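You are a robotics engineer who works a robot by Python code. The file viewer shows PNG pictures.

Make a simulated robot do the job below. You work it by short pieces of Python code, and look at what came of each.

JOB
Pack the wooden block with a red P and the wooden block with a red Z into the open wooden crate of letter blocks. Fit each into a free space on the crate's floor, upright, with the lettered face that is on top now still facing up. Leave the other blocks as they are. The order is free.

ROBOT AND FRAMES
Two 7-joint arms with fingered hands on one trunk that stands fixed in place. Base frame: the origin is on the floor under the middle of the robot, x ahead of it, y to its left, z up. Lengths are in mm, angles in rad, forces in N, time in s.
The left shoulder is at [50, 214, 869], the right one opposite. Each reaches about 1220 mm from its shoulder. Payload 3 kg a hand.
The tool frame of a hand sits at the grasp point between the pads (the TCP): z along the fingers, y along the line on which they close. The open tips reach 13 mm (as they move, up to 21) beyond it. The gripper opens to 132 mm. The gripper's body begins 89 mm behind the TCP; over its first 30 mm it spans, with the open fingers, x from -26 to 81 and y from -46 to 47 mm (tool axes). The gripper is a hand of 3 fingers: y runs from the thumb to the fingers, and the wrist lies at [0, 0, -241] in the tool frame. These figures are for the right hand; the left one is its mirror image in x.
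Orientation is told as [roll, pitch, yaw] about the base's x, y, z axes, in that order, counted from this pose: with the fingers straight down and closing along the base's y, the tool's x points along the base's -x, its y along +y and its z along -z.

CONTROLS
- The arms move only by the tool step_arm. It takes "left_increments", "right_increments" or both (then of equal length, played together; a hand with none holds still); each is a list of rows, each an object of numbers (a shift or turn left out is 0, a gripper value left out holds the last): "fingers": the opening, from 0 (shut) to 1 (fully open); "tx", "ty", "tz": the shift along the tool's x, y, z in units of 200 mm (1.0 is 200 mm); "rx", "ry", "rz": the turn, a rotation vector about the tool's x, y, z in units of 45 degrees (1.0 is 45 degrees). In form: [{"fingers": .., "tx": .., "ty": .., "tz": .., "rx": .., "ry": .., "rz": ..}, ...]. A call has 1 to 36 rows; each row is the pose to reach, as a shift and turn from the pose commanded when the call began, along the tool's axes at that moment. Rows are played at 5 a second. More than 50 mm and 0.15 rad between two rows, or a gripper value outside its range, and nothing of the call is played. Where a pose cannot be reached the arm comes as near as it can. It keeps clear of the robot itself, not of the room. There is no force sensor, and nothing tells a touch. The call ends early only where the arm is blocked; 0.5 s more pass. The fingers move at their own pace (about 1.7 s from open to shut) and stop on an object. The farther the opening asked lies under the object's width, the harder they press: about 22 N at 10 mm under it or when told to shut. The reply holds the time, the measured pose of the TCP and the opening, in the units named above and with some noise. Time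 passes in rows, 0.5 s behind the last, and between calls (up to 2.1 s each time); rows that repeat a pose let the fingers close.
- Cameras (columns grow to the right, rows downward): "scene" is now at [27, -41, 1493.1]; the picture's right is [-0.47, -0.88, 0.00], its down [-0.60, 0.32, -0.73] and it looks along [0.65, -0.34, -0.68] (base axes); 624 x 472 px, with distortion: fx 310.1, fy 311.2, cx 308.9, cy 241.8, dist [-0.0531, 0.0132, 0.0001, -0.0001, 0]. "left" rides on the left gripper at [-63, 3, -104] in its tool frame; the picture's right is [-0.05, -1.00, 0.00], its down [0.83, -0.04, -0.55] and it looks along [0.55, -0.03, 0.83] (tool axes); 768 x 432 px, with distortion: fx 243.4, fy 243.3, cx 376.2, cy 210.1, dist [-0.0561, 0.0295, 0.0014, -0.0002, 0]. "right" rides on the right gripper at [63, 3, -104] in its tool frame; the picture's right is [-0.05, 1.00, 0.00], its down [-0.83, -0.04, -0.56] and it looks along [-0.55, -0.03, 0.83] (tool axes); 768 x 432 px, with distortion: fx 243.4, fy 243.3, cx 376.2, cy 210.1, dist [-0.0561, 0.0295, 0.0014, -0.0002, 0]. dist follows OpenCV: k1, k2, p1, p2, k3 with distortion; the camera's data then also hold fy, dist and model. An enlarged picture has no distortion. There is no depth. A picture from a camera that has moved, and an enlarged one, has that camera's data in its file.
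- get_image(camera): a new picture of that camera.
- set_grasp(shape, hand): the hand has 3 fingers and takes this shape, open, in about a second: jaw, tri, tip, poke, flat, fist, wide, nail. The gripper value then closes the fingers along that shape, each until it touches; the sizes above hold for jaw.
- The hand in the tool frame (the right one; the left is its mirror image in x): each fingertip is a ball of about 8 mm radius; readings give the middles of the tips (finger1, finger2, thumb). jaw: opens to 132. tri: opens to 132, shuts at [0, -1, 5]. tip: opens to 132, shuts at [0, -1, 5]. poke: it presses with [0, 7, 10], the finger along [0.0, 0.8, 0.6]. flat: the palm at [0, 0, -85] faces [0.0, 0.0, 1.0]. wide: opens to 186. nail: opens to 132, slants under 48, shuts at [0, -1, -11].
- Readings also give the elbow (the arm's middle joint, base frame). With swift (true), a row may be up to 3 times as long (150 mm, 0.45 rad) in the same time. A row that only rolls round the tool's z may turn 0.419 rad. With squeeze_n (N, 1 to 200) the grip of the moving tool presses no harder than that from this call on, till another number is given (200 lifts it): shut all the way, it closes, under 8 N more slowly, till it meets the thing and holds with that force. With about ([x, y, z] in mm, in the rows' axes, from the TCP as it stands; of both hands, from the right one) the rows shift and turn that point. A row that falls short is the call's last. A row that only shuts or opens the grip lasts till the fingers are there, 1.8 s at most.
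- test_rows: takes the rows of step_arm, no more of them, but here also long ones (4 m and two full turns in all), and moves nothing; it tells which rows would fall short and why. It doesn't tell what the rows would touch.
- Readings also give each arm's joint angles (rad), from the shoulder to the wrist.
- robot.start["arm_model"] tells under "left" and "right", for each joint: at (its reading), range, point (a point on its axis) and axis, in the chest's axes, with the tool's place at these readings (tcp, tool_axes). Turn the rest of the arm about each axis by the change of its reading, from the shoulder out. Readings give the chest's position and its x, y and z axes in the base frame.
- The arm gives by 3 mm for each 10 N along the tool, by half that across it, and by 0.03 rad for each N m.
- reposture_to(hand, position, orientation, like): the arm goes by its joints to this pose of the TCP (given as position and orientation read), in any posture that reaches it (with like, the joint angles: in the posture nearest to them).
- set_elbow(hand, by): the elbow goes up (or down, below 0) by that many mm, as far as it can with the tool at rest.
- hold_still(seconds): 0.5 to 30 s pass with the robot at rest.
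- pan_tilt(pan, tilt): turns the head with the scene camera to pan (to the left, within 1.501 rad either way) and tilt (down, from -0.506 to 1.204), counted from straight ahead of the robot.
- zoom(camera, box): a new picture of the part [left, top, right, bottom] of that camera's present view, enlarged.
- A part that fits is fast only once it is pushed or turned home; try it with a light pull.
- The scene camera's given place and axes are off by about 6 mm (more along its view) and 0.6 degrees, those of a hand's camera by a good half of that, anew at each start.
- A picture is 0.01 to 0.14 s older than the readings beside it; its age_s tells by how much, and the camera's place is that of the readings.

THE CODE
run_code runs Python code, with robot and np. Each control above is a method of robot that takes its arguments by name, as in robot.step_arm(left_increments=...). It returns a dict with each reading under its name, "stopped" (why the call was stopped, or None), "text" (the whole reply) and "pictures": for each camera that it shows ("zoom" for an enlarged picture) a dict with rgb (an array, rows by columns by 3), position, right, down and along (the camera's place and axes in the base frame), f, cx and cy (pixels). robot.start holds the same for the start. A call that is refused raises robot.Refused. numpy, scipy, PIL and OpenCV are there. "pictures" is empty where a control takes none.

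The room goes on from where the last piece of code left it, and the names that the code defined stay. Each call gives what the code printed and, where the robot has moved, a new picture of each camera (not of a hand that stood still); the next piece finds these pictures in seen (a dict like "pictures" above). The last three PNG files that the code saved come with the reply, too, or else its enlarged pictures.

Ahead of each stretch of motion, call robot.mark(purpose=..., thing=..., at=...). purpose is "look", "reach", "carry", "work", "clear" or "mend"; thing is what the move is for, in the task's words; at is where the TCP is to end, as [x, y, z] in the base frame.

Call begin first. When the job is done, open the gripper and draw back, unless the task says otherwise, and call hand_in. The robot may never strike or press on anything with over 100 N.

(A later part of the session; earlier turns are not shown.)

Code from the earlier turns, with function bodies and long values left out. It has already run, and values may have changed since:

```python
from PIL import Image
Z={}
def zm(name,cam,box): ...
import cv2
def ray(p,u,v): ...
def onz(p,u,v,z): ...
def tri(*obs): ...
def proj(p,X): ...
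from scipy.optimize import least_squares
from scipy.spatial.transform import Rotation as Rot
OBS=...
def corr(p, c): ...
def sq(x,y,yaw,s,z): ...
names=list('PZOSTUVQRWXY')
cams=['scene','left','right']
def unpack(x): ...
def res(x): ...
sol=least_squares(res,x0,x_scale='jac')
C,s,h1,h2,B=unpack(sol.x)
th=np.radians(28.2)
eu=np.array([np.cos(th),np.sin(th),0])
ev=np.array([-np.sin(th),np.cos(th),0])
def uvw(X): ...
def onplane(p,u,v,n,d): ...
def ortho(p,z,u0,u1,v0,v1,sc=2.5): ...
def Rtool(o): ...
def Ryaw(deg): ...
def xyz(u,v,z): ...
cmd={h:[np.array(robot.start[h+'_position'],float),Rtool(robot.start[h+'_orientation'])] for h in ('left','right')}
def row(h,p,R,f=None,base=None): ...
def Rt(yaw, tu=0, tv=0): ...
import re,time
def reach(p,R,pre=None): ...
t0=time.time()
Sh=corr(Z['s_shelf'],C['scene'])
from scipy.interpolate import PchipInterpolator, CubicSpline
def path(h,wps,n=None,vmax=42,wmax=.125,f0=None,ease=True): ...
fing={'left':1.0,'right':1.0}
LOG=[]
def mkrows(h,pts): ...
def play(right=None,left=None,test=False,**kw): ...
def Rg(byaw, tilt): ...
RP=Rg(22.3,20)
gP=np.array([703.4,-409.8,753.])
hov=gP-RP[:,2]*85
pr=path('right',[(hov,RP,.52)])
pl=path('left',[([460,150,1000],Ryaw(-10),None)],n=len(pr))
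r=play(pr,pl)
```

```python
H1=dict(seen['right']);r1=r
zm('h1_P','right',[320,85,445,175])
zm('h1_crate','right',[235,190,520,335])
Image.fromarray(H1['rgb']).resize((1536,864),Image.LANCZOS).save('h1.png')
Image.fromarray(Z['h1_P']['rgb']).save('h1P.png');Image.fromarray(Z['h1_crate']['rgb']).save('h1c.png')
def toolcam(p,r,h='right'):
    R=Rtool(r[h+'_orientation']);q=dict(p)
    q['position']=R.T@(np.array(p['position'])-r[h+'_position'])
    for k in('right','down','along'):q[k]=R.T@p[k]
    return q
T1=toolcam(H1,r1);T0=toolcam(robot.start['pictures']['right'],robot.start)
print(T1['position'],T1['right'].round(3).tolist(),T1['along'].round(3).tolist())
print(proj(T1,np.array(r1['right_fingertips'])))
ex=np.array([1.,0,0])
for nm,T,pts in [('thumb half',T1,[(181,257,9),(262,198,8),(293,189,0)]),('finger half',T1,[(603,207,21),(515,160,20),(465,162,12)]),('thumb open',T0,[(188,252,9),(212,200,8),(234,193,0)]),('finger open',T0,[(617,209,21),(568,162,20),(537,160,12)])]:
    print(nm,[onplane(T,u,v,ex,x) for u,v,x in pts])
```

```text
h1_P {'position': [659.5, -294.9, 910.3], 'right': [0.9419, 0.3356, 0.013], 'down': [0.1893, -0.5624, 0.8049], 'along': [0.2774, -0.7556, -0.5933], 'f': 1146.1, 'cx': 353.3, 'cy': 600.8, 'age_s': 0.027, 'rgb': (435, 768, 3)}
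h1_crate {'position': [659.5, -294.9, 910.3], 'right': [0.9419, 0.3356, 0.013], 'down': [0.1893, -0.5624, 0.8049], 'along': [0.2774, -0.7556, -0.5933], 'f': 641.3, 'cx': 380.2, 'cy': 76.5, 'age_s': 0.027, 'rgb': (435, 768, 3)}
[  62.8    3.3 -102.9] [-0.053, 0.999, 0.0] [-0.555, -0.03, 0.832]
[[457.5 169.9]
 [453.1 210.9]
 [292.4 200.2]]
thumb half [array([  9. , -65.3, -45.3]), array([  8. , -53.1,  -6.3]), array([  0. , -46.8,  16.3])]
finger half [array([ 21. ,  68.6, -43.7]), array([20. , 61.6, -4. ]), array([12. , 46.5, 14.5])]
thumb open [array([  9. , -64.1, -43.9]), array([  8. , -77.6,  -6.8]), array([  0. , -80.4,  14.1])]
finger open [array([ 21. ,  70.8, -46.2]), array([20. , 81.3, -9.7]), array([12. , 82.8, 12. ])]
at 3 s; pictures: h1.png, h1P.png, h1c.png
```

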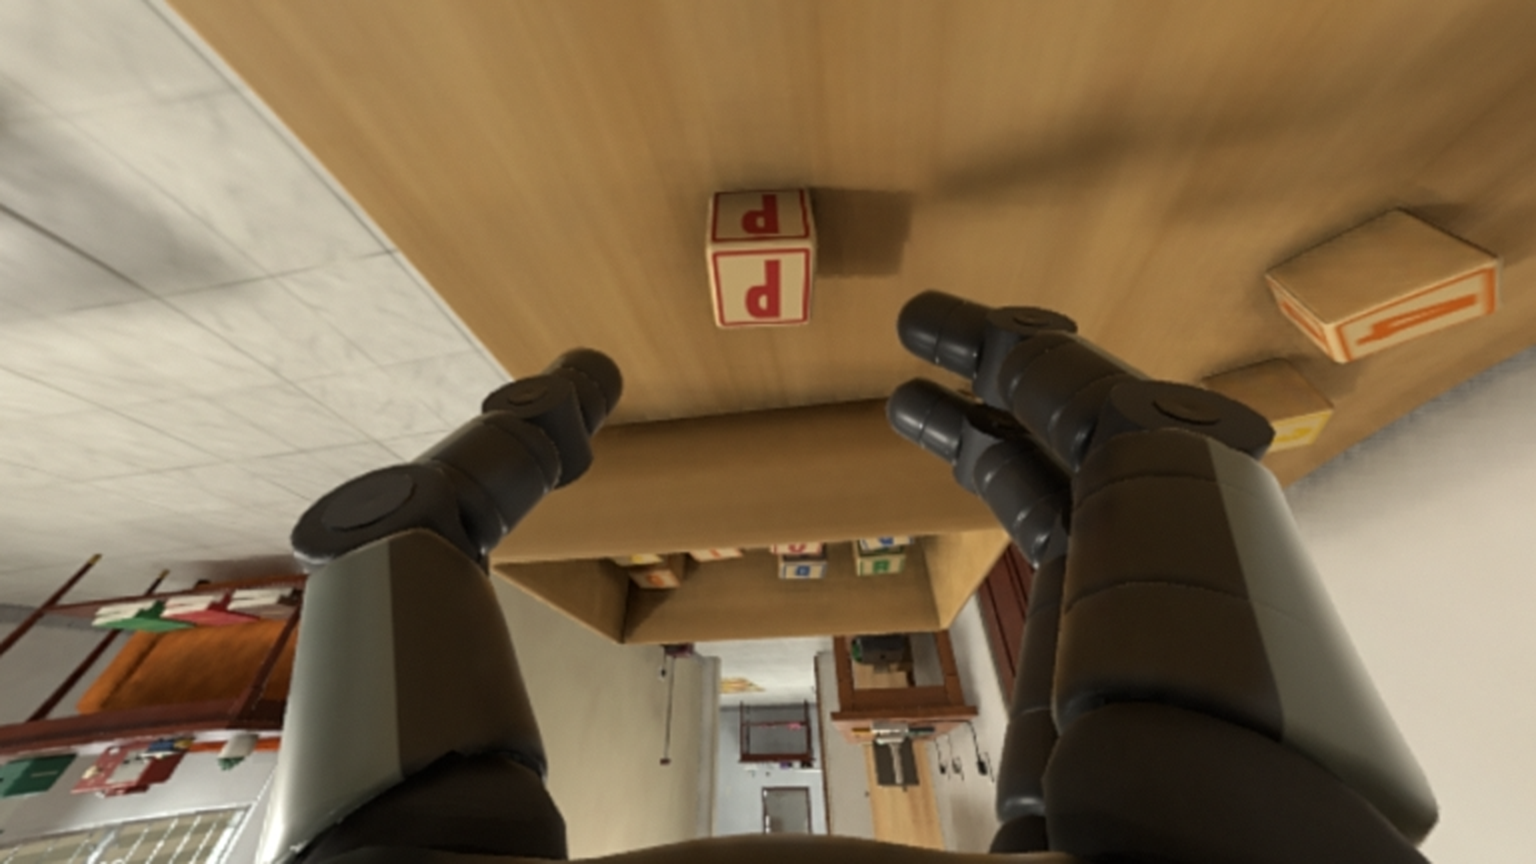

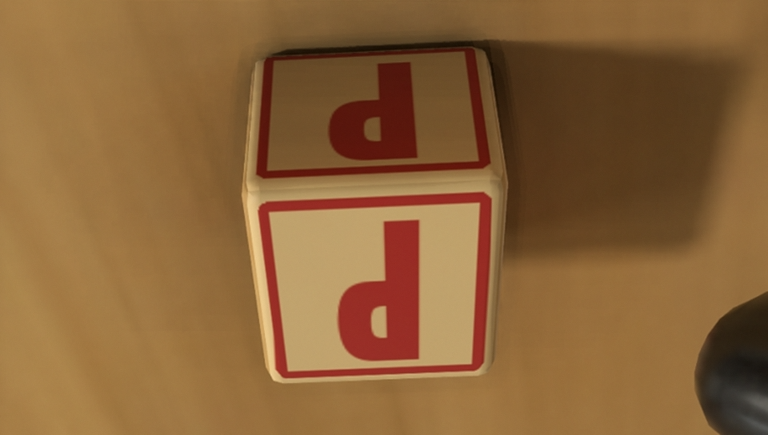

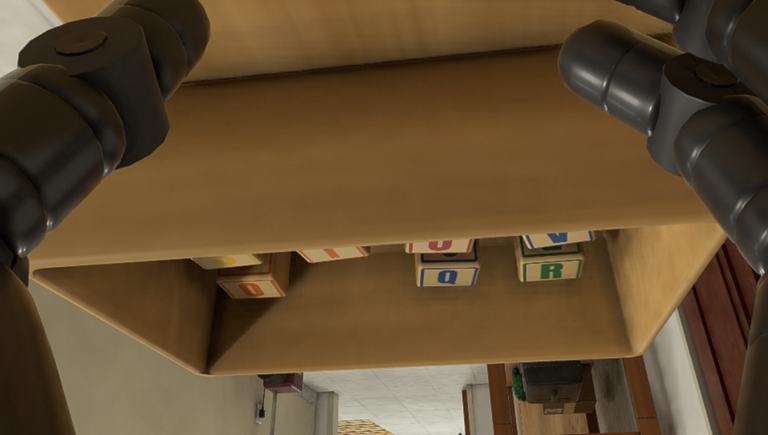

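```python
zm('h1_thumb','right',[135,160,335,310])
zm('h1_fing','right',[430,130,650,290])
zm('s_left','scene',[30,260,175,365])
```

```text
h1_thumb {'position': [659.5, -294.9, 910.3], 'right': [0.9419, 0.3356, 0.013], 'down': [0.1893, -0.5624, 0.8049], 'along': [0.2774, -0.7556, -0.5933], 'f': 688.9, 'cx': 792.9, 'cy': 146.5, 'age_s': 0.027, 'rgb': (435, 768, 3)}
h1_fing {'position': [659.5, -294.9, 910.3], 'right': [0.9419, 0.3356, 0.013], 'down': [0.1893, -0.5624, 0.8049], 'along': [0.2774, -0.7556, -0.5933], 'f': 645.9, 'cx': -59.6, 'cy': 218.6, 'age_s': 0.027, 'rgb': (435, 768, 3)}
s_left {'position': [27.0, -41.0, 1493.1], 'right': [-0.4701, -0.8826, 0.0], 'down': [-0.6008, 0.32, -0.7325], 'along': [0.6465, -0.3444, -0.6808], 'f': 1244.0, 'cx': 1166.6, 'cy': -58.0, 'age_s': 0.031, 'rgb': (471, 624, 3)}
at 3 s; pictures: 083_zoom.png, 084_zoom.png, 085_zoom.png
```

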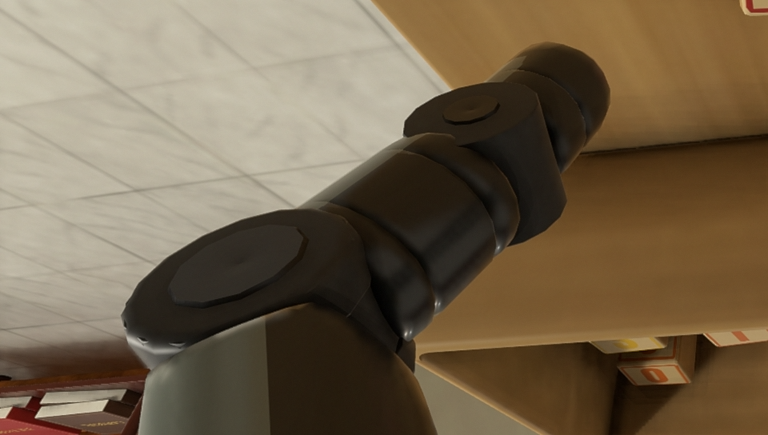

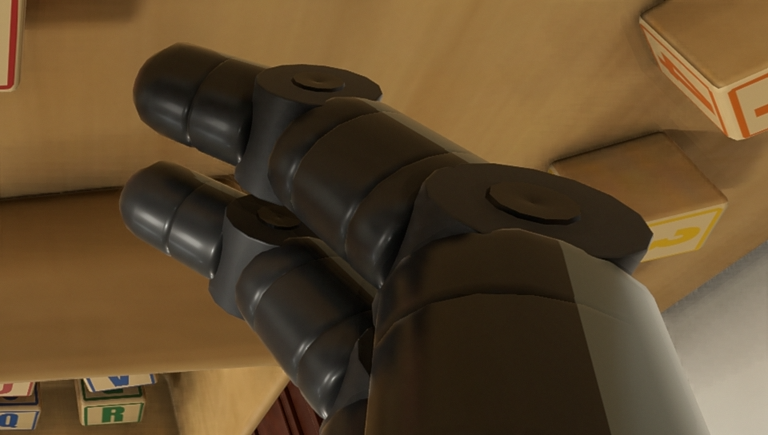

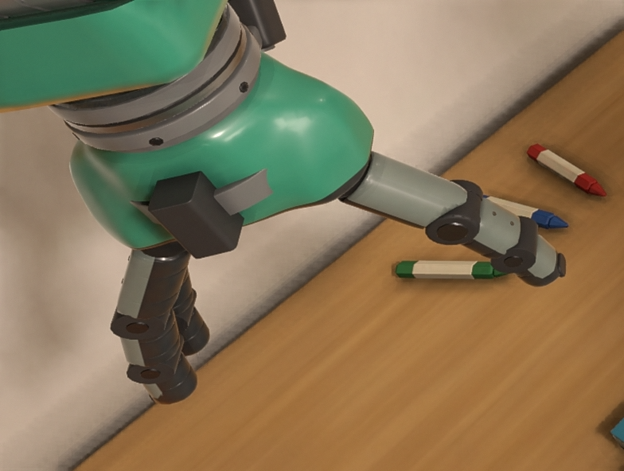

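```python
from scipy.ndimage import map_coordinates,gaussian_filter
def outline(p,c,angs,r0,r1):
    g=gaussian_filter(p['rgb'][...,0].astype(float)-0.6*p['rgb'][...,2],0.8);out=[]
    for a in np.radians(angs):
        rr=np.arange(r0,r1,.25);x=c[0]+rr*np.cos(a);y=c[1]-rr*np.sin(a)
        v=map_coordinates(g,[y,x],order=1);k=np.argmax(np.gradient(v));out.append((x[k],y[k]))
    return np.array(out)
balls=[('h1_fing',0,outline(Z['h1_fing'],(178,88),range(100,240,12),30,60)),
       ('h1_fing',1,outline(Z['h1_fing'],(160,202),range(100,240,12),28,56)),
       ('h1_thumb',2,outline(Z['h1_thumb'],(558,92),range(-35,110,12),35,65))]
for pic,k,o in balls:
    T=toolcam(Z[pic],r1);D=np.array([ray(T,*q)[1] for q in o])
    f=least_squares(lambda x:np.arccos(D@(x[:3]/np.linalg.norm(x[:3])))-x[3],np.r_[D.mean(0),.07])
    d=f.x[:3]/np.linalg.norm(f.x[:3]);tip=np.array(r1['right_fingertips'][k]);dist=np.linalg.norm(tip-T['position'])
    print(k,'radius',dist*np.sin(f.x[3]),'centre',T['position']+d*dist,'reading',tip,'rms',f.fun.std()*dist)
OBS+= [('h1_P','right','P',[(259,202),(491,192),(483,370),(276,378)]),
 ('h1_crate','right','Q',[(418,268),(479,264),(476,285),(417,287)]),
 ('h1_crate','right','R',[(520,261),(583,257),(579,279),(520,282)])]
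sol=least_squares(res,sol.x,x_scale='jac')
C,s,h1,h2,B=unpack(sol.x)
cov=np.linalg.inv(sol.jac.T@sol.jac)
print('rms',np.sqrt(np.mean(sol.fun**2)),'s,h',s,h1,h2,np.sqrt(np.diag(cov))[18:27])
for c in cams:print(c,C[c][:3],np.degrees(C[c][3:]).round(2).tolist())
for n in 'PZOQY':print(n,B[n][:2],uvw(B[n][:2])[:2],np.degrees(B[n][2]).round(1))
```

```text
0 radius 8.020703648342396 centre [15.7 43.4  5.3] reading [12.2 39.9  4.9] rms 0.06630314348877607
1 radius 7.61300503565673 centre [-8.8 43.2  6.9] reading [-12.2  40.8   5.5] rms 0.5450839244898104
2 radius 9.550404674840815 centre [  3.5 -43.1   5.8] reading [  0.1 -43.4   3.8] rms 0.08653645850469863
rms 0.7382009990472984 s,h 34.90302883005942 760.2596674419714 769.4098958065691 [0.2 2.1 2.2 1.3 1.3 0.  1.6 1.7 0. ]
scene [-4.8 -0.6 -8.2] [-0.01, -0.44, 0.31]
left [-0.5 -0.7  1.8] [0.01, -0.0, -0.04]
right [-0.8  1.5  5.7] [-0.17, 0.04, -0.15]
P [ 705.8 -410. ] [ 428.3 -694.8] 22.1
Z [ 613.9 -161.8] [ 464.6 -432.7] 0.8
O [ 724.9 -729. ] [ 294.4 -985. ] 26.3
Q [ 839.8 -667.7] [ 424.6 -985.3] 20.6
Y [ 781.8 -561.7] [ 423.6 -864.4] 21.0
at 3 s; pictures: none, as the robot has not moved
```

```python
def nomcam(p):
    q=dict(p);q['position']=np.array([63.,3,-104])
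    for k in('right','down','along'):q[k]=(T0[k]+T1[k])/2
    return q
print([ (T0[k].round(4).tolist(),T1[k].round(4).tolist()) for k in('right','along')],T0['position'])
BALL=[(Z['h1_fing'],balls[0][2],r1['right_fingertips'][0],0),(Z['h1_thumb'],balls[2][2],r1['right_fingertips'][2],2),(Z['h1_fing'],balls[1][2][[0,1,2,3,4,5,6,7]],r1['right_fingertips'][1],1)]
def balldir(T,o):
    D=np.array([ray(T,*q)[1] for q in o])
    f=least_squares(lambda x:np.arccos(D@(x[:3]/np.linalg.norm(x[:3])))-x[3],np.r_[D.mean(0),.07],loss='soft_l1',f_scale=.001)
    return f.x[:3]/np.linalg.norm(f.x[:3]),f.x[3]
TIP=[]
for p,o,tip,k in BALL:
    T=nomcam(p);d,a=balldir(T,o);TIP.append((T,proj(T,T['position']+100*d)[0],np.array(tip)));print(k,a,TIP[-1][1])
def res2(x):
    r=list(res(x));C=unpack(x)[0]
    for T,uv,tip in TIP:
        q=corr(T,C['right']);r+=list((proj(q,tip)[0]-uv)/(T['f']*.8/120))
    return np.array(r)
sol=least_squares(res2,sol.x,x_scale='jac')
C,s,h1,h2,B=unpack(sol.x)
print('rms',np.sqrt(np.mean(sol.fun**2)),'s,h',s,h1,h2,sol.fun[-7:])
for c in cams:print(c,C[c][:3],np.degrees(C[c][3:]).round(2).tolist())
for n in 'PZOQY':print(n,B[n][:2],uvw(B[n][:2])[:2],np.degrees(B[n][2]).round(1))
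Tf=corr(nomcam(Z['h1_fing']),C['right']);Tt=corr(nomcam(Z['h1_thumb']),C['right'])
Tf2=dict(Tf);Tf2['position']=Tf['position']+[24,0,0]
print('distal joint by stereo',tri((Tf,317,83),(Tf2,279,216)))
for x in (19,21,23):print(x,'distal',onplane(Tf,317,83,ex,x),[onplane(Tf,*q,ex,x-1) for q in [(256,80),(381,94)]],'knuckle',onplane(Tf,533,200,ex,x+1),[onplane(Tf,*q,ex,x) for q in [(427,178),(652,232)]])
for x in (8,10,12):print(x,'distal',onplane(Tt,470,108,ex,x),[onplane(Tt,*q,ex,x-1) for q in [(404,128),(538,95)]],'knuckle',onplane(Tt,237,264,ex,x+1),[onplane(Tt,*q,ex,x) for q in [(123,318),(360,235)]])
```

```text
[([-0.0529, 0.9986, -0.0002], [-0.0528, 0.9986, 0.0003]), ([-0.5535, -0.0291, 0.8323], [-0.5545, -0.0296, 0.8316])] [  62.4    3.1 -103.6]
0 0.06432968939162974 [179.7  90.8]
2 0.07229312131210572 [554.3  96.1]
1 0.05875771234033841 [162.  203.3]
rms 0.7352017211730854 s,h 34.86815613062613 760.7440646082489 769.7194606186811 [ 0.3 -0.5 -0.4 -0.1  0.4 -0.   0.6]
scene [-3.8 -1.3 -6.8] [-0.03, -0.45, 0.24]
left [ 0.6 -0.6  1.7] [0.01, 0.05, -0.01]
right [-1.5  2.5  5.9] [-0.1, 0.07, -0.24]
P [ 705.3 -410.9] [ 427.4 -695.4] 22.2
Z [ 613.4 -163.1] [ 463.5 -433.6] 0.9
O [ 725.  -729.6] [ 294.2 -985.6] 26.4
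Q [ 839.6 -668.1] [ 424.2 -985.6] 20.7
Y [ 781.6 -562.3] [ 423.1 -864.9] 21.1
distal joint by stereo (array([17.9, 55.9, -8.4]), [0.0, 0.0])
19 distal [ 19.   54.3 -10.9] [array([18. , 47.5, -6.4]), array([ 18. ,  62.4, -13.5])] knuckle [ 20.   59.4 -45. ] [array([ 19. ,  53.3, -38.3]), array([ 19. ,  67.4, -49.7])]
21 distal [ 21.   51.6 -15.5] [array([ 20. ,  45.2, -11.1]), array([ 20. ,  59.3, -17.9])] knuckle [ 22.   56.3 -47.9] [array([ 21. ,  50.6, -41.5]), array([ 21. ,  64. , -52.4])]
23 distal [ 23.   48.8 -20.1] [array([ 22. ,  42.9, -15.9]), array([ 22. ,  56.2, -22.2])] knuckle [ 24.   53.2 -50.9] [array([ 23. ,  47.9, -44.8]), array([ 23. ,  60.5, -55. ])]
8 distal [  8.  -49.3 -12.4] [array([  7. , -58. , -15.7]), array([  7. , -40.9,  -7.5])] knuckle [  9.  -61.1 -46. ] [array([  8. , -69. , -52.4]), array([  8. , -50.8, -40.8])]
10 distal [ 10.  -47.3 -16. ] [array([  9. , -55.7, -19.1]), array([  9. , -39.2, -11.1])] knuckle [ 11.  -58.5 -48.3] [array([ 10. , -66.2, -54.3]), array([ 10. , -48.7, -43.2])]
12 distal [ 12.  -45.2 -19.5] [array([ 11. , -53.4, -22.4]), array([ 11. , -37.6, -14.8])] knuckle [ 13.  -56.  -50.5] [array([ 12. , -63.3, -56.3]), array([ 12. , -46.6, -45.6])]
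at 3 s; pictures: none, as the robot has not moved
```

```python
for n in names:print(n,uvw(B[n][:2])[:2],round(np.degrees(B[n][2]-th),1))
Sc=corr(Z['s_crate'],C['scene']);Rc=corr(Z['r_crate'],C['right']);Hc=corr(Z['h1_crate'],C['right']);HP=corr(Z['h1_P'],C['right'])
# block size from P's side face
pc=np.r_[B['P'][:2],h1];nP=np.array([-np.sin(B['P'][2]),np.cos(B['P'][2]),0]);tP=np.array([np.cos(B['P'][2]),np.sin(B['P'][2]),0])
for a in (38,39,40):
    Q=np.array([onplane(HP,*q,nP,pc@nP+a/2)-pc for q in [(264,57),(474,47),(490,167),(256,178),(243,188),(507,181)]])
    print(a,np.c_[Q@tP,Q[:,2]].round(1).tolist())
zt=h1-39
print('bottom edge',[uvw(onz(Hc,*q,zt)) for q in [(190,84),(370,65),(550,47)]],[uvw(onz(Sc,*q,zt)) for q in [(200,321),(300,362)]])
for zr in (800,805,810,815):
    print(zr,'near inner edge: hover',[uvw(onz(Hc,*q,zr))[1].round(1) for q in [(100,265),(400,243),(650,226)]],'start',[uvw(onz(Rc,*q,zr))[1].round(1) for q in [(400,138),(560,219)]],'scene',[uvw(onz(Sc,*q,zr))[1].round(1) for q in [(200,228),(400,311)]],
      'far outer: hover',[uvw(onz(Hc,*q,zr))[1].round(1) for q in [(260,374),(600,358)]],'start',[uvw(onz(Rc,*q,zr))[1].round(1) for q in [(280,348),(440,405)]])
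Image.fromarray(np.vstack([ortho(Rc,807,230,570,-1050,-790,2),ortho(Hc,807,230,570,-1050,-790,2)])).save('o1.png')
Image.fromarray(ortho(Sc,807,230,570,-1050,-790)).save('o2.png')
```

```text
P [ 427.4 -695.4] -6.0
Z [ 463.5 -433.6] -27.3
O [ 294.2 -985.6] -1.8
S [ 293.8 -925.2] 3.8
T [ 358.8 -925.8] 7.6
U [ 423.6 -925.8] -8.9
V [ 488.6 -925.4] 10.7
Q [ 424.2 -985.6] -7.5
R [ 489.  -985.6] 1.5
W [ 293.3 -866.4] -7.3
X [ 357.2 -865. ] -11.1
Y [ 423.1 -864.9] -7.1
38 [[-17.5, -37.9], [17.4, -38.0], [17.3, -3.9], [-17.5, -3.6], [-19.3, -1.3], [19.4, -0.2]]
39 [[-17.4, -37.0], [17.3, -37.1], [17.2, -3.1], [-17.4, -2.9], [-19.2, -0.5], [19.3, 0.5]]
40 [[-17.3, -36.0], [17.2, -36.2], [17.1, -2.4], [-17.3, -2.1], [-19.1, 0.2], [19.2, 1.3]]
bottom edge [array([ 309.7, -820.9,  721.7]), array([ 400.7, -819.8,  721.7]), array([ 485.7, -819.5,  721.7])] [array([ 432.2, -820.6,  721.7]), array([ 341.7, -821.9,  721.7])]
800 near inner edge: hover [np.float64(-851.8), np.float64(-849.1), np.float64(-848.6)] start [np.float64(-828.5), np.float64(-826.1)] scene [np.float64(-837.2), np.float64(-832.4)] far outer: hover [np.float64(-1093.0), np.float64(-1090.0)] start [np.float64(-1047.8), np.float64(-1046.2)]
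805 near inner edge: hover [np.float64(-839.2), np.float64(-836.7), np.float64(-836.2)] start [np.float64(-826.8), np.float64(-824.4)] scene [np.float64(-831.5), np.float64(-826.8)] far outer: hover [np.float64(-1069.3), np.float64(-1066.4)] start [np.float64(-1042.2), np.float64(-1040.7)]
810 near inner edge: hover [np.float64(-826.6), np.float64(-824.2), np.float64(-823.7)] start [np.float64(-825.0), np.float64(-822.6)] scene [np.float64(-825.8), np.float64(-821.1)] far outer: hover [np.float64(-1045.6), np.float64(-1042.9)] start [np.float64(-1036.7), np.float64(-1035.1)]
815 near inner edge: hover [np.float64(-814.0), np.float64(-811.7), np.float64(-811.2)] start [np.float64(-823.2), np.float64(-820.9)] scene [np.float64(-820.1), np.float64(-815.5)] far outer: hover [np.float64(-1021.9), np.float64(-1019.3)] start [np.float64(-1031.1), np.float64(-1029.6)]
at 3 s; pictures: o1.png, o2.png
```

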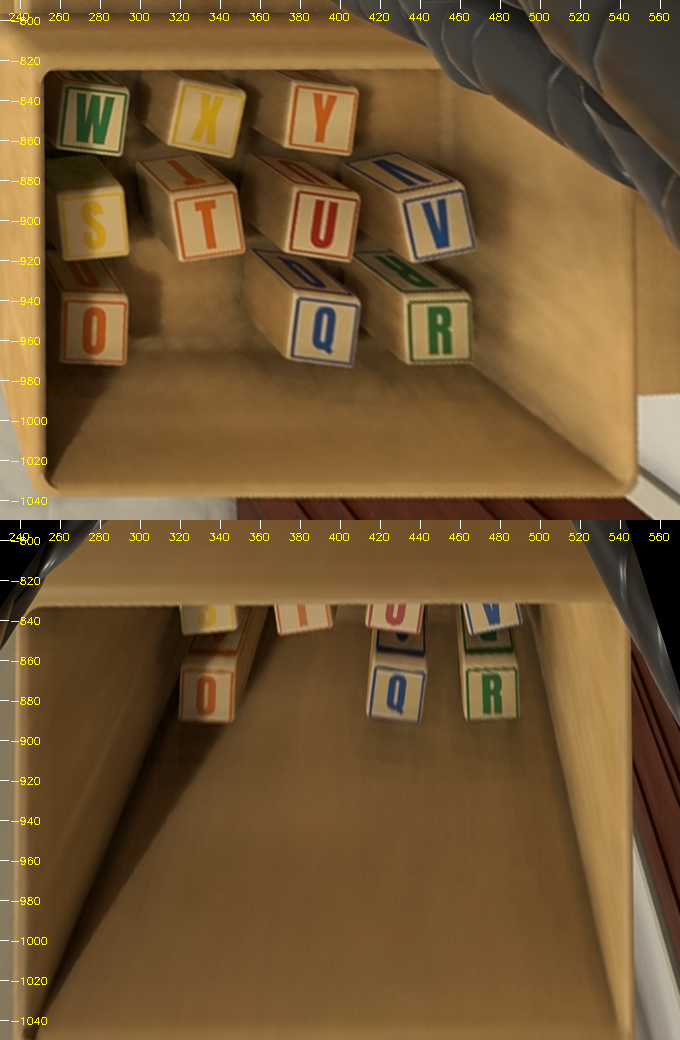

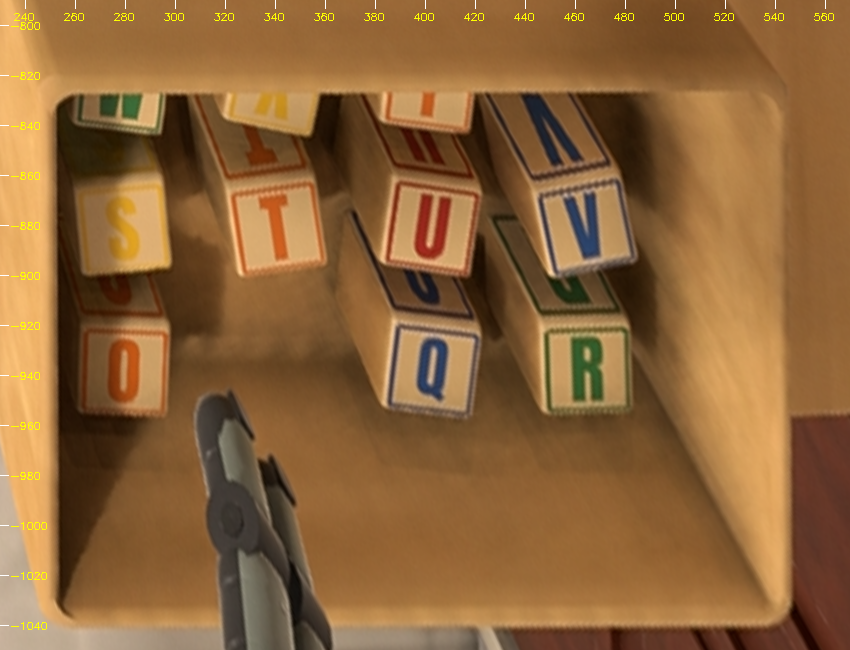

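```python
from scipy.optimize import differential_evolution,minimize
A_=40.
E=np.stack([eu,ev,[0,0,1]],1)
FM=dict(f=dict(base=(39,-92),pts=[(57,-47),(52,-14.5),(40.3,5.2)],r=(10.3,8.6,8.0)),t=dict(base=(35,-97),pts=[(58,-49),(47,-17),(43.4,3.8)],r=(11.2,9.4,9.2)))
def chain(k,tipy):
    m=FM[k];b=np.array(m['base'],float);P=np.array(m['pts'],float)-b
    L=np.linalg.norm(P[-1]);a=np.arcsin((tipy-b[0])/L)-np.arcsin(P[-1,0]/L)
    Q=P@np.array([[np.cos(a),-np.sin(a)],[np.sin(a),np.cos(a)]])+b
    return b,Q
def handmodel(gap):
    S=[]
    for k,x,sg in (('f',12,1),('f',-12,1),('t',0,-1)):
        r=FM[k]['r'];b,Q=chain(k,gap/2+r[2])
        for p,q,rr,n in ((b,Q[0],r[0],5),(Q[0],Q[1],(r[0]+r[1])/2,7),(Q[1],Q[2],r[2],9)):
            for t in np.linspace(0,1,n):
                c=p+(q-p)*t;S.append((x,sg*c[0],c[1],rr))
        for c,rr in ((Q[0],r[0]),(Q[1],r[1])):
            for dx in (-rr+1,0,rr-1):
                for a in np.arange(0,6.28,.5236):S.append((x+dx,sg*(c[0]+(rr-1)*np.cos(a)),c[1]+(rr-1)*np.sin(a),1))
    for y in (-15,15):S.append((81,y,-89,0))
    return np.array(S)
CR=dict(u0=250.,u1=533.,v0=-1027.,v1=-825.,rim=811.5,t=7.)
def boxes(extra=()):
    bx=[(n,*uvw(B[n][:2])[:2],h2-A_/2,B[n][2]-th,A_/2,A_/2,A_/2) for n in 'OSTUVQRWXY']+list(extra)
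    c=CR;um=(c['u0']+c['u1'])/2;vm=(c['v0']+c['v1'])/2;t=c['t']/2;zc=c['rim']-45
    bx+=[('near',um,c['v1']+t,zc,0,150,t,45),('far',um,c['v0']-t,zc,0,150,t,45),('end',c['u1']+t,vm,zc,0,t,110,45),('end0',c['u0']-t,vm,zc,0,t,110,45)]
    return [b[0] for b in bx],np.array([b[1:] for b in bx])
def sdf(P,rad,BX,rr=1.5):
    d=P[:,None,:]-BX[None,:,:3];c=np.cos(BX[:,3]);s_=np.sin(BX[:,3])
    q=np.abs(np.stack([d[...,0]*c+d[...,1]*s_,-d[...,0]*s_+d[...,1]*c,d[...,2]],-1))-(BX[None,:,4:]-rr)
    return np.linalg.norm(np.maximum(q,0),axis=-1)+np.minimum(q.max(-1),0)-rr-rad[:,None]
def Rgr(phi,beta,alpha):
    # closing azimuth phi in the crate's axes (thumb -> fingers); beta: wrist toward tool +x; alpha: wrist toward the thumb
    return Rot.from_euler('z',np.radians(phi)).as_matrix()@Rot.from_euler('y',-np.radians(alpha)).as_matrix()@Ryaw(-90)@Rot.from_rotvec([0,-np.radians(beta),0]).as_matrix()
def evalp(x,BXn,dmin=5.,op=5.,HM={}):
    u,v,phi,beta,alpha,h=x;R=Rgr(phi,beta,alpha)
    g=(A_+17.2)/np.cos(np.radians(alpha))-17.2;key=round(g+op)
    if key not in HM:HM[key]=handmodel(key)
    tips=np.array([[12,g/2+8,5.2],[-12,g/2+8,5.2],[0,-g/2-9.2,4]])@R.T
    mid=R@np.array([0,0,4.6])
    tcp=np.array([u-mid[0],v-mid[1],h2+h-dmin-tips[:,2].max()])
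    M=HM[key];D=sdf(M[:,:3]@R.T+tcp,M[:,3],BXn[1]).min(0)
    ed=np.array([(a,b) for a in np.linspace(-19,19,5) for b in np.linspace(-19,19,5) if max(abs(a),abs(b))==19])@Rot.from_euler('z',np.radians(phi)).as_matrix()[:2,:2].T+[u,v]
    Db=sdf(np.c_[ed,np.full(len(ed),h2-10)],np.ones(len(ed)),BXn[1]).min(0)
    w=E@(tcp-241*R[:,2]);rw=np.hypot(w[0]-50,w[1]+214)
    return D,Db,rw,tcp
def search(bounds,h,BXn,seed=0,**k):
    def f(x):
        D,Db,rw,_=evalp(np.r_[x,h],BXn,**k);return -min(D.min(),Db.min()-1)+max(0,rw-812)
    o=differential_evolution(f,bounds,seed=seed,popsize=10,maxiter=45,tol=1e-3,polish=False)
    D,Db,rw,_=evalp(np.r_[o.x,h],BXn,**k)
    print('h',h,'x',o.x,'clear',round(-o.fun,1),{n:round(float(d),1) for n,d in zip(BXn[0],D) if d<6},{n:round(float(d),1) for n,d in zip(BXn[0],Db) if d<8},round(rw))
    return o.x
BXn=boxes();t0=time.time()
for h in (0,4):
    search([(340,380),(-1005,-968),(-25,25),(10,30),(-10,10)],h,BXn)
    search([(340,380),(-1005,-968),(-2,2),(10,30),(-1,1)],h,BXn)
    search([(340,380),(-1005,-968),(155,205),(-30,-10),(-10,10)],h,BXn)
print(time.time()-t0)
```

```text
h 0 x [ 357.1 -983.4   25.    15.8   -2.1] clear 3.2 {'O': 3.2, 'T': 3.3, 'U': 5.3, 'Q': 3.2} {} 809
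h 0 x [ 359.1 -970.1   -0.2   14.9   -1. ] clear 1.7 {'O': 1.7, 'U': 3.2, 'Q': 1.7} {'T': 2.7} 812
h 0 x [ 360.4 -970.7  181.9  -14.7    0.7] clear 2.6 {'O': 2.6, 'S': 5.2, 'Q': 2.6} {'T': 3.6} 812
h 4 x [ 357.6 -982.6   24.9   15.1   -1.7] clear 4.8 {'O': 4.9, 'T': 4.8, 'Q': 4.8} {} 812
h 4 x [ 359.6 -971.8    0.5   15.3   -1. ] clear 3.3 {'O': 3.3, 'U': 5.7, 'Q': 3.3} {'T': 4.3} 812
h 4 x [ 360.2 -973.3  179.3  -14.7   -1.4] clear 4.0 {'O': 4.0, 'Q': 4.0} {'T': 5.0} 811
19.096227169036865
at 3 s; pictures: none, as the robot has not moved
```

```python
for ph in (8,15):
    search([(340,380),(-1005,-968),(ph,ph+.1),(16,16.1),(0,.1)],0,BXn)
for h in (0,6,12):
    for ph in (0,90,180,270):
        print(ph,end=' ');search([(462,512),(-888,-845),(ph-45,ph+45),(-35,35),(-25,25)],h,BXn)
```

```text
h 0 x [ 359.  -974.6    8.1   16.     0. ] clear 1.3 {'O': 1.3, 'U': 1.3, 'Q': 1.3} {} 805
h 0 x [ 358.5 -979.7   15.1   16.     0. ] clear 1.5 {'O': 1.5, 'U': 1.5, 'Q': 1.5} {} 807
0 h 0 x [ 486.4 -849.6  -20.8  -12.9   16.5] clear -1.9 {'Y': -1.9, 'near': -1.8, 'end': -1.3} {'near': -0.9} 808
90 h 0 x [ 503.7 -845.    88.9    8.7   -7.6] clear -4.3 {'near': -4.3} {'near': -0.4} 797
180 h 0 x [ 494.2 -870.8  217.6  -11.    -6.3] clear -2.0 {'V': -2.0, 'Y': -1.7, 'near': -1.8, 'end': -1.9} {'V': 6.1} 811
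270 h 0 x [ 476.7 -845.   269.6   -5.     7.6] clear -4.2 {'near': -4.2} {'near': -0.1} 790
0 h 6 x [ 481.1 -877.3   31.4    9.7   10.7] clear 1.9 {'U': 3.3, 'Y': 2.0, 'near': 2.0, 'end': 1.9} {'V': 3.2} 810
90 h 6 x [ 497.1 -879.2  118.1   30.   -11.2] clear -3.2 {'V': -2.5, 'Y': -1.0, 'near': -3.2} {'V': -1.1} 810
180 h 6 x [ 486.2 -873.1  213.6  -10.2   -1.1] clear 1.2 {'V': 1.3, 'Y': 1.4, 'near': 1.2, 'end': 1.7} {'V': 5.9} 812
270 h 6 x [ 503.4 -845.   270.1   -6.9    7.6] clear -4.2 {'near': -4.2} {'near': -0.0} 802
0 h 12 x [ 480.5 -875.5   34.1    9.5   11.8] clear 3.5 {'Y': 3.5, 'near': 3.6, 'end': 3.5} {'V': 4.5} 810
90 h 12 x [ 488.7 -880.8  114.8   33.2   -8.6] clear -1.9 {'V': -1.9, 'Y': -1.4, 'near': -0.9} {'V': -0.2} 809
180 h 12 x [ 486.  -871.7  215.2  -10.    -1.5] clear 4.4 {'V': 4.4, 'Y': 4.5, 'near': 4.6, 'end': 4.5} {'V': 7.1} 811
270 h 12 x [ 471.1 -877.8  231.3   -9.1    0.1] clear 1.1 {'V': 1.1, 'Y': 1.2, 'near': 2.6} {'V': 2.2, 'Y': 2.1} 812
at 3 s; pictures: none, as the robot has not moved
```

```python
def avgread(n=6,h='right',cam='right'):
    rs=[robot.get_image(camera=cam) for i in range(n)]
    ps=[x['pictures'][cam] for x in rs]
    print([k for k in rs[0].keys()],rs[0].get('t'),rs[-1].get('t'))
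    print(np.array([p['position'] for p in ps]))
    if h+'_position' in rs[0]:
        print(np.array([x[h+'_position'] for x in rs]))
    return rs
rs=avgread(4)
print(r1['right_position'],cmd['right'][0],H1['position'])
print('start err', np.array(robot.start['right_position']), np.array(robot.start['arm_model']['right']['tcp'])+robot.start['chest position'])
```

```text
['stopped', 'text', 'taken', 'pictures'] None None
[[ 659.5 -294.9  910.3]
 [ 659.5 -294.9  910.3]
 [ 659.5 -294.9  910.3]
 [ 659.5 -294.9  910.3]]
[692.1, -383.2, 834.9] [ 692.4 -382.9  832.9] [ 659.5 -294.9  910.3]
start err [ 525.3 -597.9  989.3] [ 526.3 -599.3  988.5]
at 3 s; pictures: none, as the robot has not moved
```

```python
cmd['right'][0]=np.array([692.5,-383.2,833.9])
RP=Rg(22.2,16.5)
gP=np.r_[B['P'][:2],756.8]+1.3*nP
pr=path('right',[(gP,RP,.42)],n=6)
robot.mark(purpose='reach',thing='wooden block with a red P',at=gP.tolist())
r2=play(pr)
zm('g_P','right',[290,120,480,260])
```

```text
right pos [708.8, -402.3, 776.2] uvw [ 434.6 -689.5  776.2] err [ 3.9  7.4 19.4] roterr deg [1.49, -2.3, 0.58] gap 55.5 tips [[12.8, 37.1, 6.1], [-11.6, 35.3, 5.7], [0.2, -37.6, 4.5]] joints [0.672, 0.274, -0.445, 0.304, 0.431, 0.264, -0.583] elbow [482.0, -262.6, 1207.9]
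t 5.2 stopped stopped in row 6 (right hand): the arm was blocked; the commanded pose is now the measured one
g_P {'position': [673.4, -320.8, 858.8], 'right': [0.9386, 0.3398, 0.0599], 'down': [0.1777, -0.6247, 0.7604], 'along': [0.2959, -0.703, -0.6467], 'f': 745.0, 'cx': 356.1, 'cy': 280.9, 'age_s': 0.036, 'rgb': (435, 768, 3)}
at 5 s; pictures: scene, right, 091_zoom.png
```

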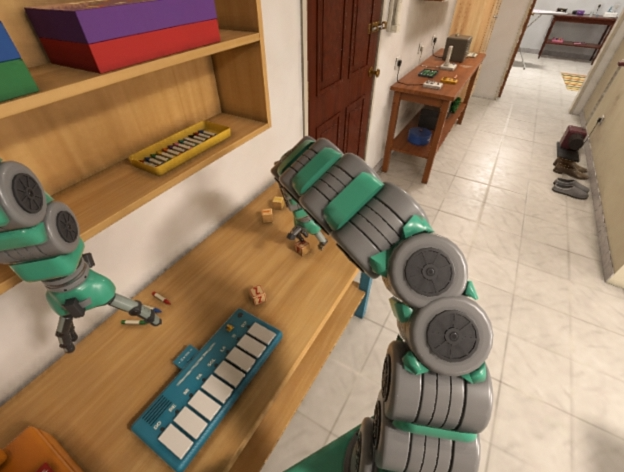

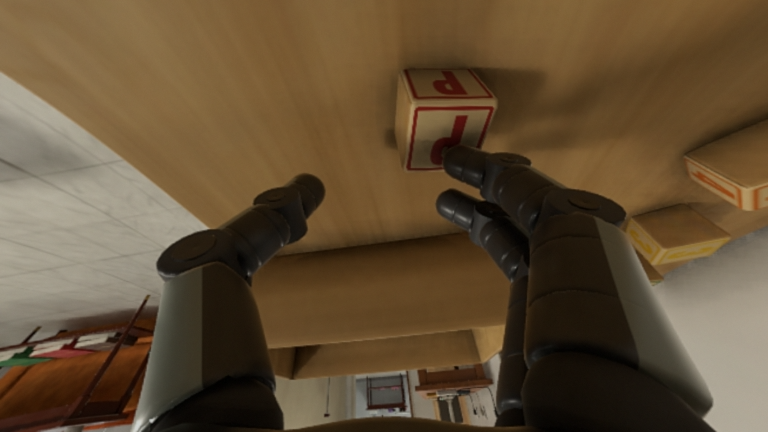

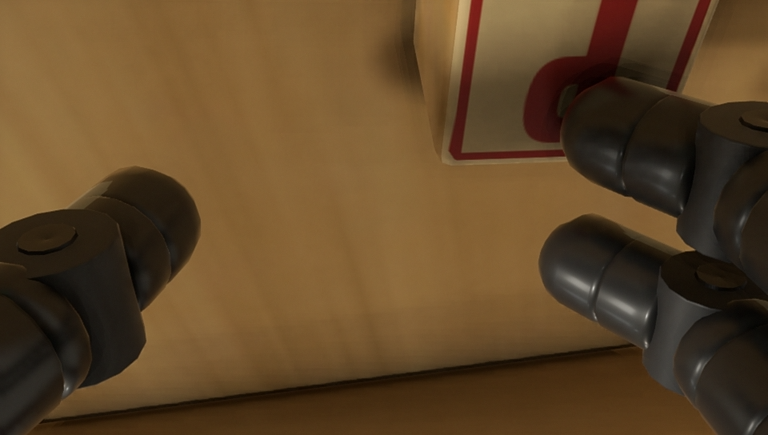

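```python
print(r2['text'])
zm('g_P2','right',[375,55,520,185])
zm('s_P2','scene',[270,215,340,270])
G=corr(Z['g_P2'],C['right'])
```

```text
t: 5.2
left_position: [460.2, 147.3, 1000.9]
left_orientation: [-0.002, 0.002, -0.178]
left_finger_gap: 131.8
left_shape: jaw
left_fingertips: [[-12.2, 73.3, 4.8], [12.0, 73.4, 5.0], [0.1, -75.4, 4.4]]
left_joint angles: [-0.194, 0.031, 0.052, 0.487, -0.112, 0.368, 1.627]
left_elbow: [260.8, 196.5, 1431.9]
right_position: [708.8, -402.3, 776.2]
right_orientation: [0.049, -0.279, -1.187]
right_finger_gap: 55.5
right_shape: jaw
right_fingertips: [[12.8, 37.1, 6.1], [-11.6, 35.3, 5.7], [0.2, -37.6, 4.5]]
right_joint angles: [0.672, 0.274, -0.445, 0.304, 0.431, 0.264, -0.583]
right_elbow: [482.0, -262.6, 1207.9]
right joints allow a turn about the tool's z of: [3.491, -2.443]
chest position: [0.4, -1.1, 952.5]
chest axes: [[1.0, -0.0001, 0.0001], [0.0001, 1.0, 0.0], [-0.0001, 0.0, 1.0]]
head pan, tilt: [-0.489, 0.749]
stopped in row 6 (right hand): the arm was blocked; the commanded pose is now the measured one
g_P2 {'position': [673.4, -320.8, 858.8], 'right': [0.9386, 0.3398, 0.0599], 'down': [0.1777, -0.6247, 0.7604], 'along': [0.2959, -0.703, -0.6467], 'f': 786.2, 'cx': 146.9, 'cy': 516.5, 'age_s': 0.036, 'rgb': (435, 768, 3)}
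s_P2 {'position': [26.9, -41.0, 1493.1], 'right': [-0.4702, -0.8826, 0.0], 'down': [-0.6008, 0.32, -0.7326], 'along': [0.6465, -0.3444, -0.6807], 'f': 2661.6, 'cx': 345.2, 'cy': 229.6, 'age_s': 0.04, 'rgb': (471, 624, 3)}
at 5 s; pictures: 093_zoom.png, 094_zoom.png
```

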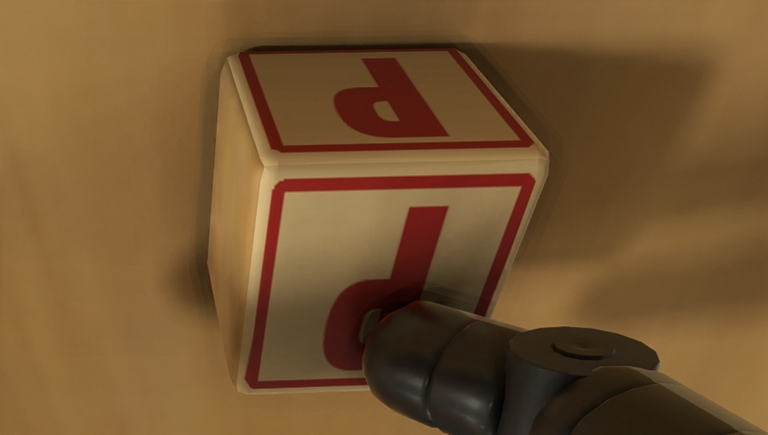

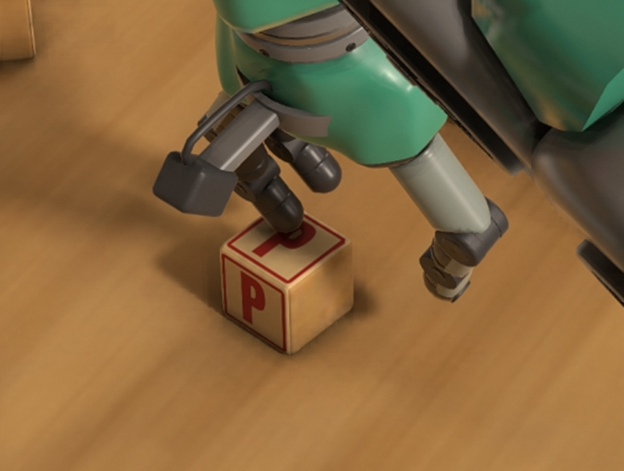

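```python
def fitblock(p,cs,z,s_=None,free=False):
    s_=s_ or s
    P=np.array([onz(p,*c,z) for c in cs]);c=P.mean(0) if len(cs)==4 else (P[0]+P[2])/2
    a=np.angle(np.mean(np.exp(4j*(np.arctan2(P[:,1]-c[1],P[:,0]-c[0])-np.pi/4))))/4
    k=[np.argmin(np.linalg.norm(sq(c[0],c[1],a,s_,z)-q,axis=1)) for q in P]
    f=least_squares(lambda x:(proj(p,sq(x[0],x[1],x[2],s_,x[3] if free else z))[k]-np.array(cs)).ravel(),[c[0],c[1],a,z])
    return f.x,np.abs(f.fun).max()
for fr in (False,True):
    x,e=fitblock(G,[(246,388),(275,181),(537,173)],h1,free=fr);print('hand',x[[0,1,3]],np.degrees(x[2]).round(1),uvw(x[:2]),round(e,1))
x,e=fitblock(corr(Z['s_P2'],C['scene']),[(227,244),(289,282),(346,240)],h1);print('scene',x[[0,1,3]],np.degrees(x[2]).round(1),round(e,1))
R2=Rtool(r2['right_orientation']);tips=np.array(r2['right_fingertips'])@R2.T+r2['right_position'];print(tips,[uvw(t) for t in tips])
print('cam-derived tcp',Z['g_P2']['position']-R2@np.array([63,3,-104]))
# did anything else move?
a=robot.start['pictures']['scene']['rgb'];b=seen['scene']['rgb']
Image.fromarray(np.hstack([cv2.resize(i[170:330,220:380],None,fx=4,fy=4,interpolation=cv2.INTER_CUBIC) for i in (a,b)])).save('cmp.png')
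```

```text
hand [ 733.3 -375.7  760.7] 19.8 [ 468.7 -677.7    0. ] 3.9
hand [ 734.4 -376.5  758.8] 19.9 [ 469.3 -678.8    0. ] 1.0
scene [ 734.5 -377.3  760.7] 19.9 1.5
[[ 739.3 -378.   768.6]
 [ 746.3 -400.3  775.6]
 [ 674.8 -417.7  770.1]] [array([ 472.9, -682.5,  768.6]), array([ 468.6, -705.5,  775.6]), array([ 397.3, -687. ,  770.1])]
cam-derived tcp [ 708.7 -402.7  776.2]
at 5 s; pictures: cmp.png
```

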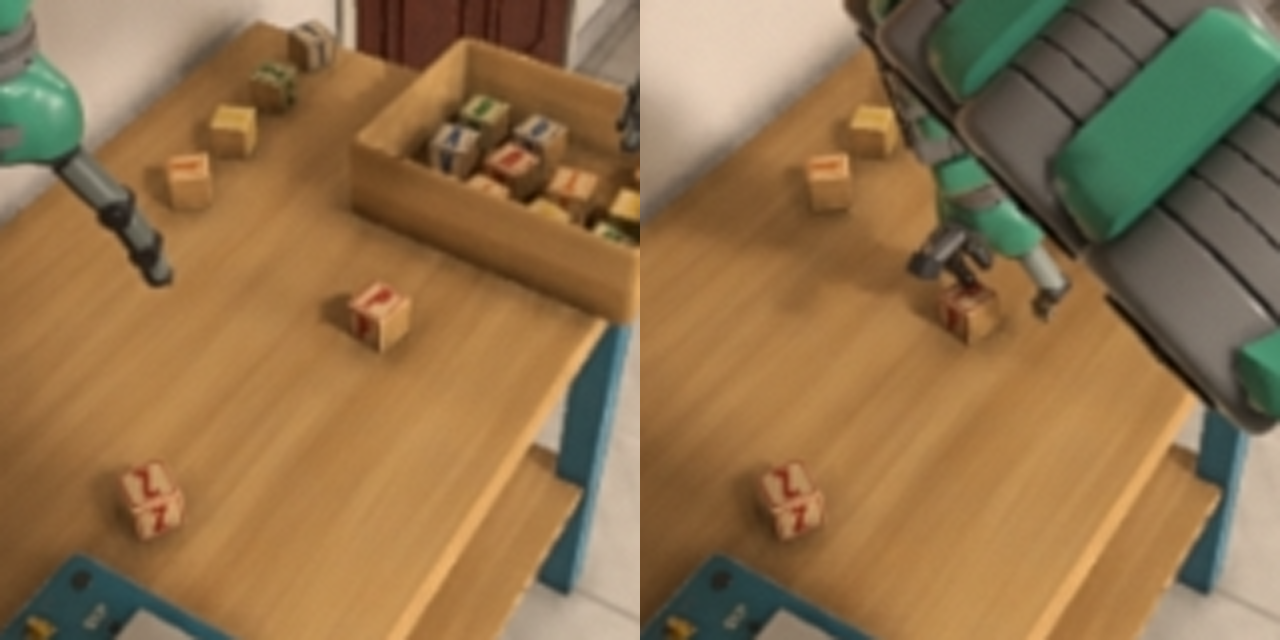

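```python
cmd['right']=[np.array([708.75,-402.5,776.2]),R2];fing['right']=.42
Pn=np.array([734.2,-376.4,np.radians(19.9)])
nP=np.array([-np.sin(Pn[2]),np.cos(Pn[2]),0])
RP=Rg(19.9,16.5)
gP=np.r_[Pn[:2],756.8]+1.3*nP
hov=gP+[0,0,33]
pr=path('right',[(cmd['right'][0]+[0,0,13],R2,.46),(hov,RP,.5)],n=6)
robot.mark(purpose='mend',thing='wooden block with a red P',at=hov.tolist())
r3=play(pr)
zm('g_P3','right',[300,90,480,240])
```

```text
right pos [733.9, -375.3, 790.6] uvw [ 469.4 -677.6  790.6] err [ 0.1 -0.1  0.8] roterr deg [-0.78, 0.3, -0.14] gap 64.9 tips [[12.0, 41.0, 4.5], [-12.0, 41.5, 5.2], [0.1, -42.4, 4.6]] joints [0.721, 0.307, -0.48, 0.223, 0.258, 0.351, -0.33] elbow [497.7, -256.2, 1195.7]
t 6.9 stopped None
g_P3 {'position': [706.9, -289.6, 870.8], 'right': [0.9569, 0.2903, 0.0071], 'down': [0.1778, -0.6051, 0.776], 'along': [0.2296, -0.7414, -0.6307], 'f': 692.7, 'cx': 343.3, 'cy': 349.3, 'age_s': 0.054, 'rgb': (435, 768, 3)}
at 7 s; pictures: scene, right, 096_zoom.png
```

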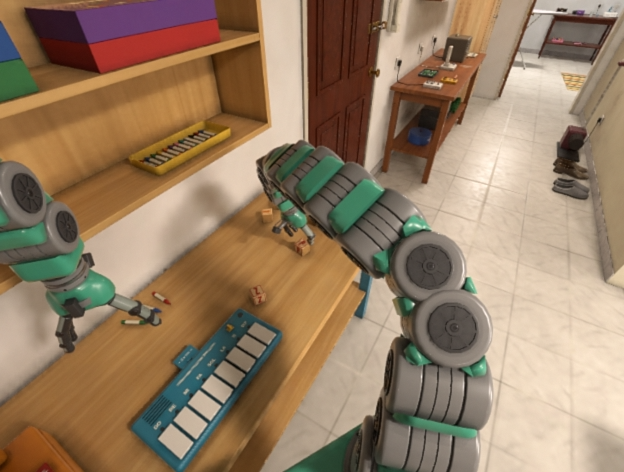

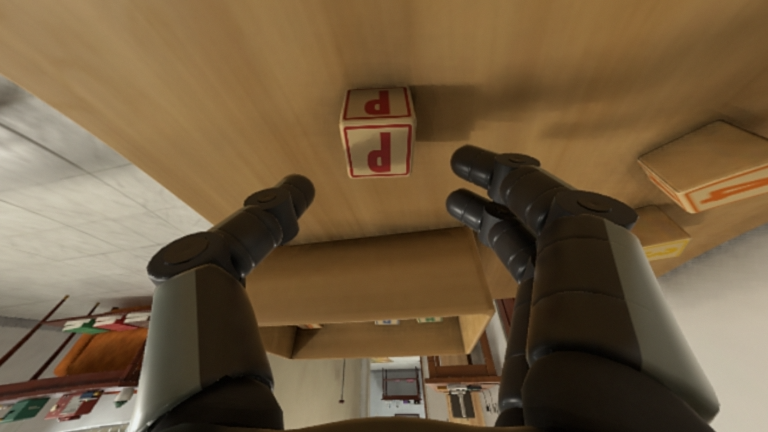

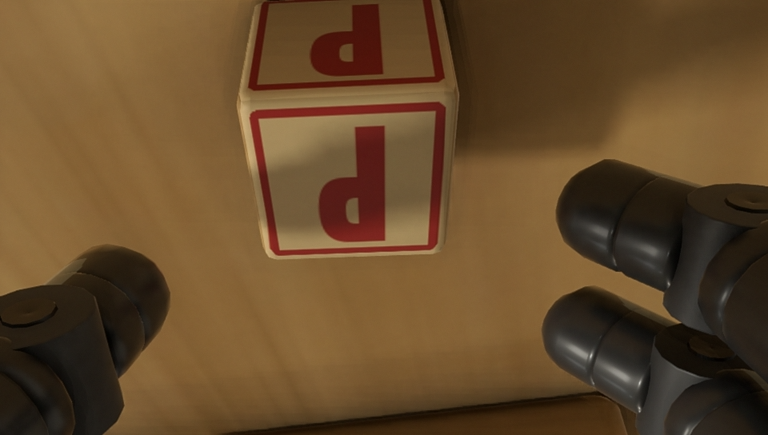

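```python
G=corr(Z['g_P3'],C['right'])
for fr in (False,True):
    x,e=fitblock(G,[(250,110),(446,101),(438,250),(271,255)],h1,free=fr);print('hand',x[[0,1,3]],np.degrees(x[2]).round(1),round(e,1))
R3=Rtool(r3['right_orientation'])
print('cam-derived tcp',Z['g_P3']['position']-R3@np.array([63,3,-104]))
x,e=fitblock(G,[(250,110),(446,101),(438,250),(271,255)],h1)
if np.linalg.norm(x[:2]-Pn[:2])<3:
    tgt=gP+[0,0,-.7]
    pr=path('right',[(tgt,RP,.42)],n=5)
    robot.mark(purpose='reach',thing='wooden block with a red P',at=tgt.tolist())
    r4=play(pr)
    zm('g_P4','right',[285,115,490,265])
```

```text
hand [ 733.8 -375.7  760.7] 19.7 2.7
hand [ 734.1 -376.4  759.6] 19.7 2.2
cam-derived tcp [ 734.1 -376.4  790. ]
right pos [733.1, -375.6, 757.7] uvw [ 468.6 -677.4  757.7] err [-0.7 -0.4  1.6] roterr deg [-0.78, 0.3, -0.02] gap 55.3 tips [[11.7, 36.1, 6.1], [-11.7, 34.5, 5.5], [0.2, -36.9, 4.4]] joints [0.721, 0.325, -0.485, 0.227, 0.223, 0.332, -0.295] elbow [500.5, -263.3, 1172.8]
t 8.2 stopped None
g_P4 {'position': [705.9, -288.5, 837.9], 'right': [0.9565, 0.2918, 0.0053], 'down': [0.18, -0.6043, 0.7762], 'along': [0.2296, -0.7414, -0.6305], 'f': 693.8, 'cx': 350.6, 'cy': 276.8, 'age_s': 0.025, 'rgb': (435, 768, 3)}
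at 8 s; pictures: scene, right, 099_zoom.png
```

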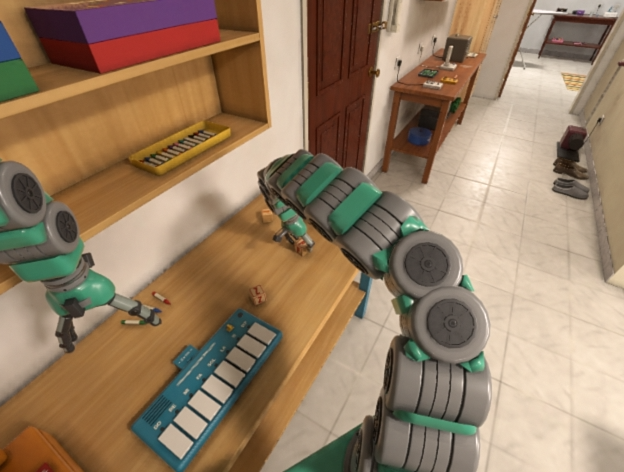

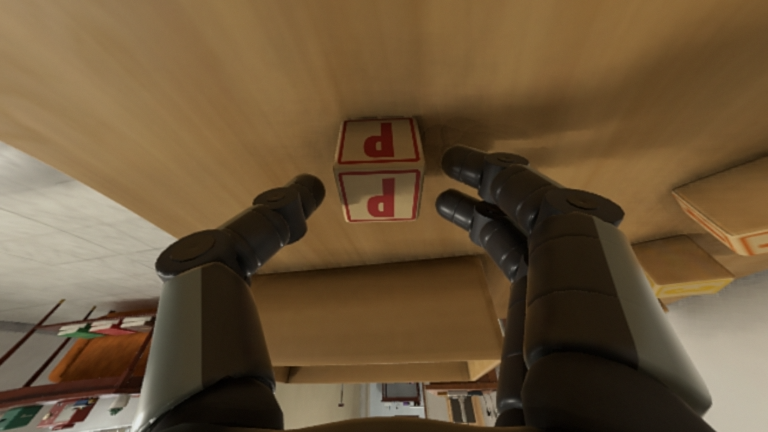

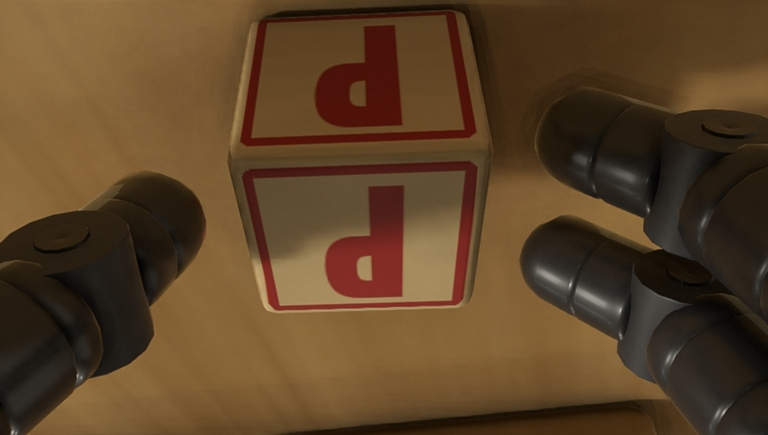

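```python
G=corr(Z['g_P4'],C['right'])
for fr in (False,True):
    x,e=fitblock(G,[(242,169),(478,160),(462,304),(271,309)],h1,free=fr);print('hand',x[[0,1,3]],np.degrees(x[2]).round(1),round(e,1))
R4=Rtool(r4['right_orientation'])
tc=Z['g_P4']['position']-R4@np.array([63,3,-104]);print('cam-derived tcp',tc)
tips=np.array(r4['right_fingertips'])@R4.T+tc-np.array([x[0],x[1],h1]);print(np.c_[tips@np.array([nP[1],-nP[0],0]),tips@nP,tips[:,2]])
```

```text
hand [ 733.4 -375.2  760.7] 19.8 3.2
hand [ 733.8 -376.4  759.4] 19.8 1.5
cam-derived tcp [ 733.2 -375.2  757.1]
[[ 35.8  10.7 -13.3]
 [ 34.3 -11.5  -5.8]
 [-37.1   0.2  -7.5]]
at 8 s; pictures: none, as the robot has not moved
```

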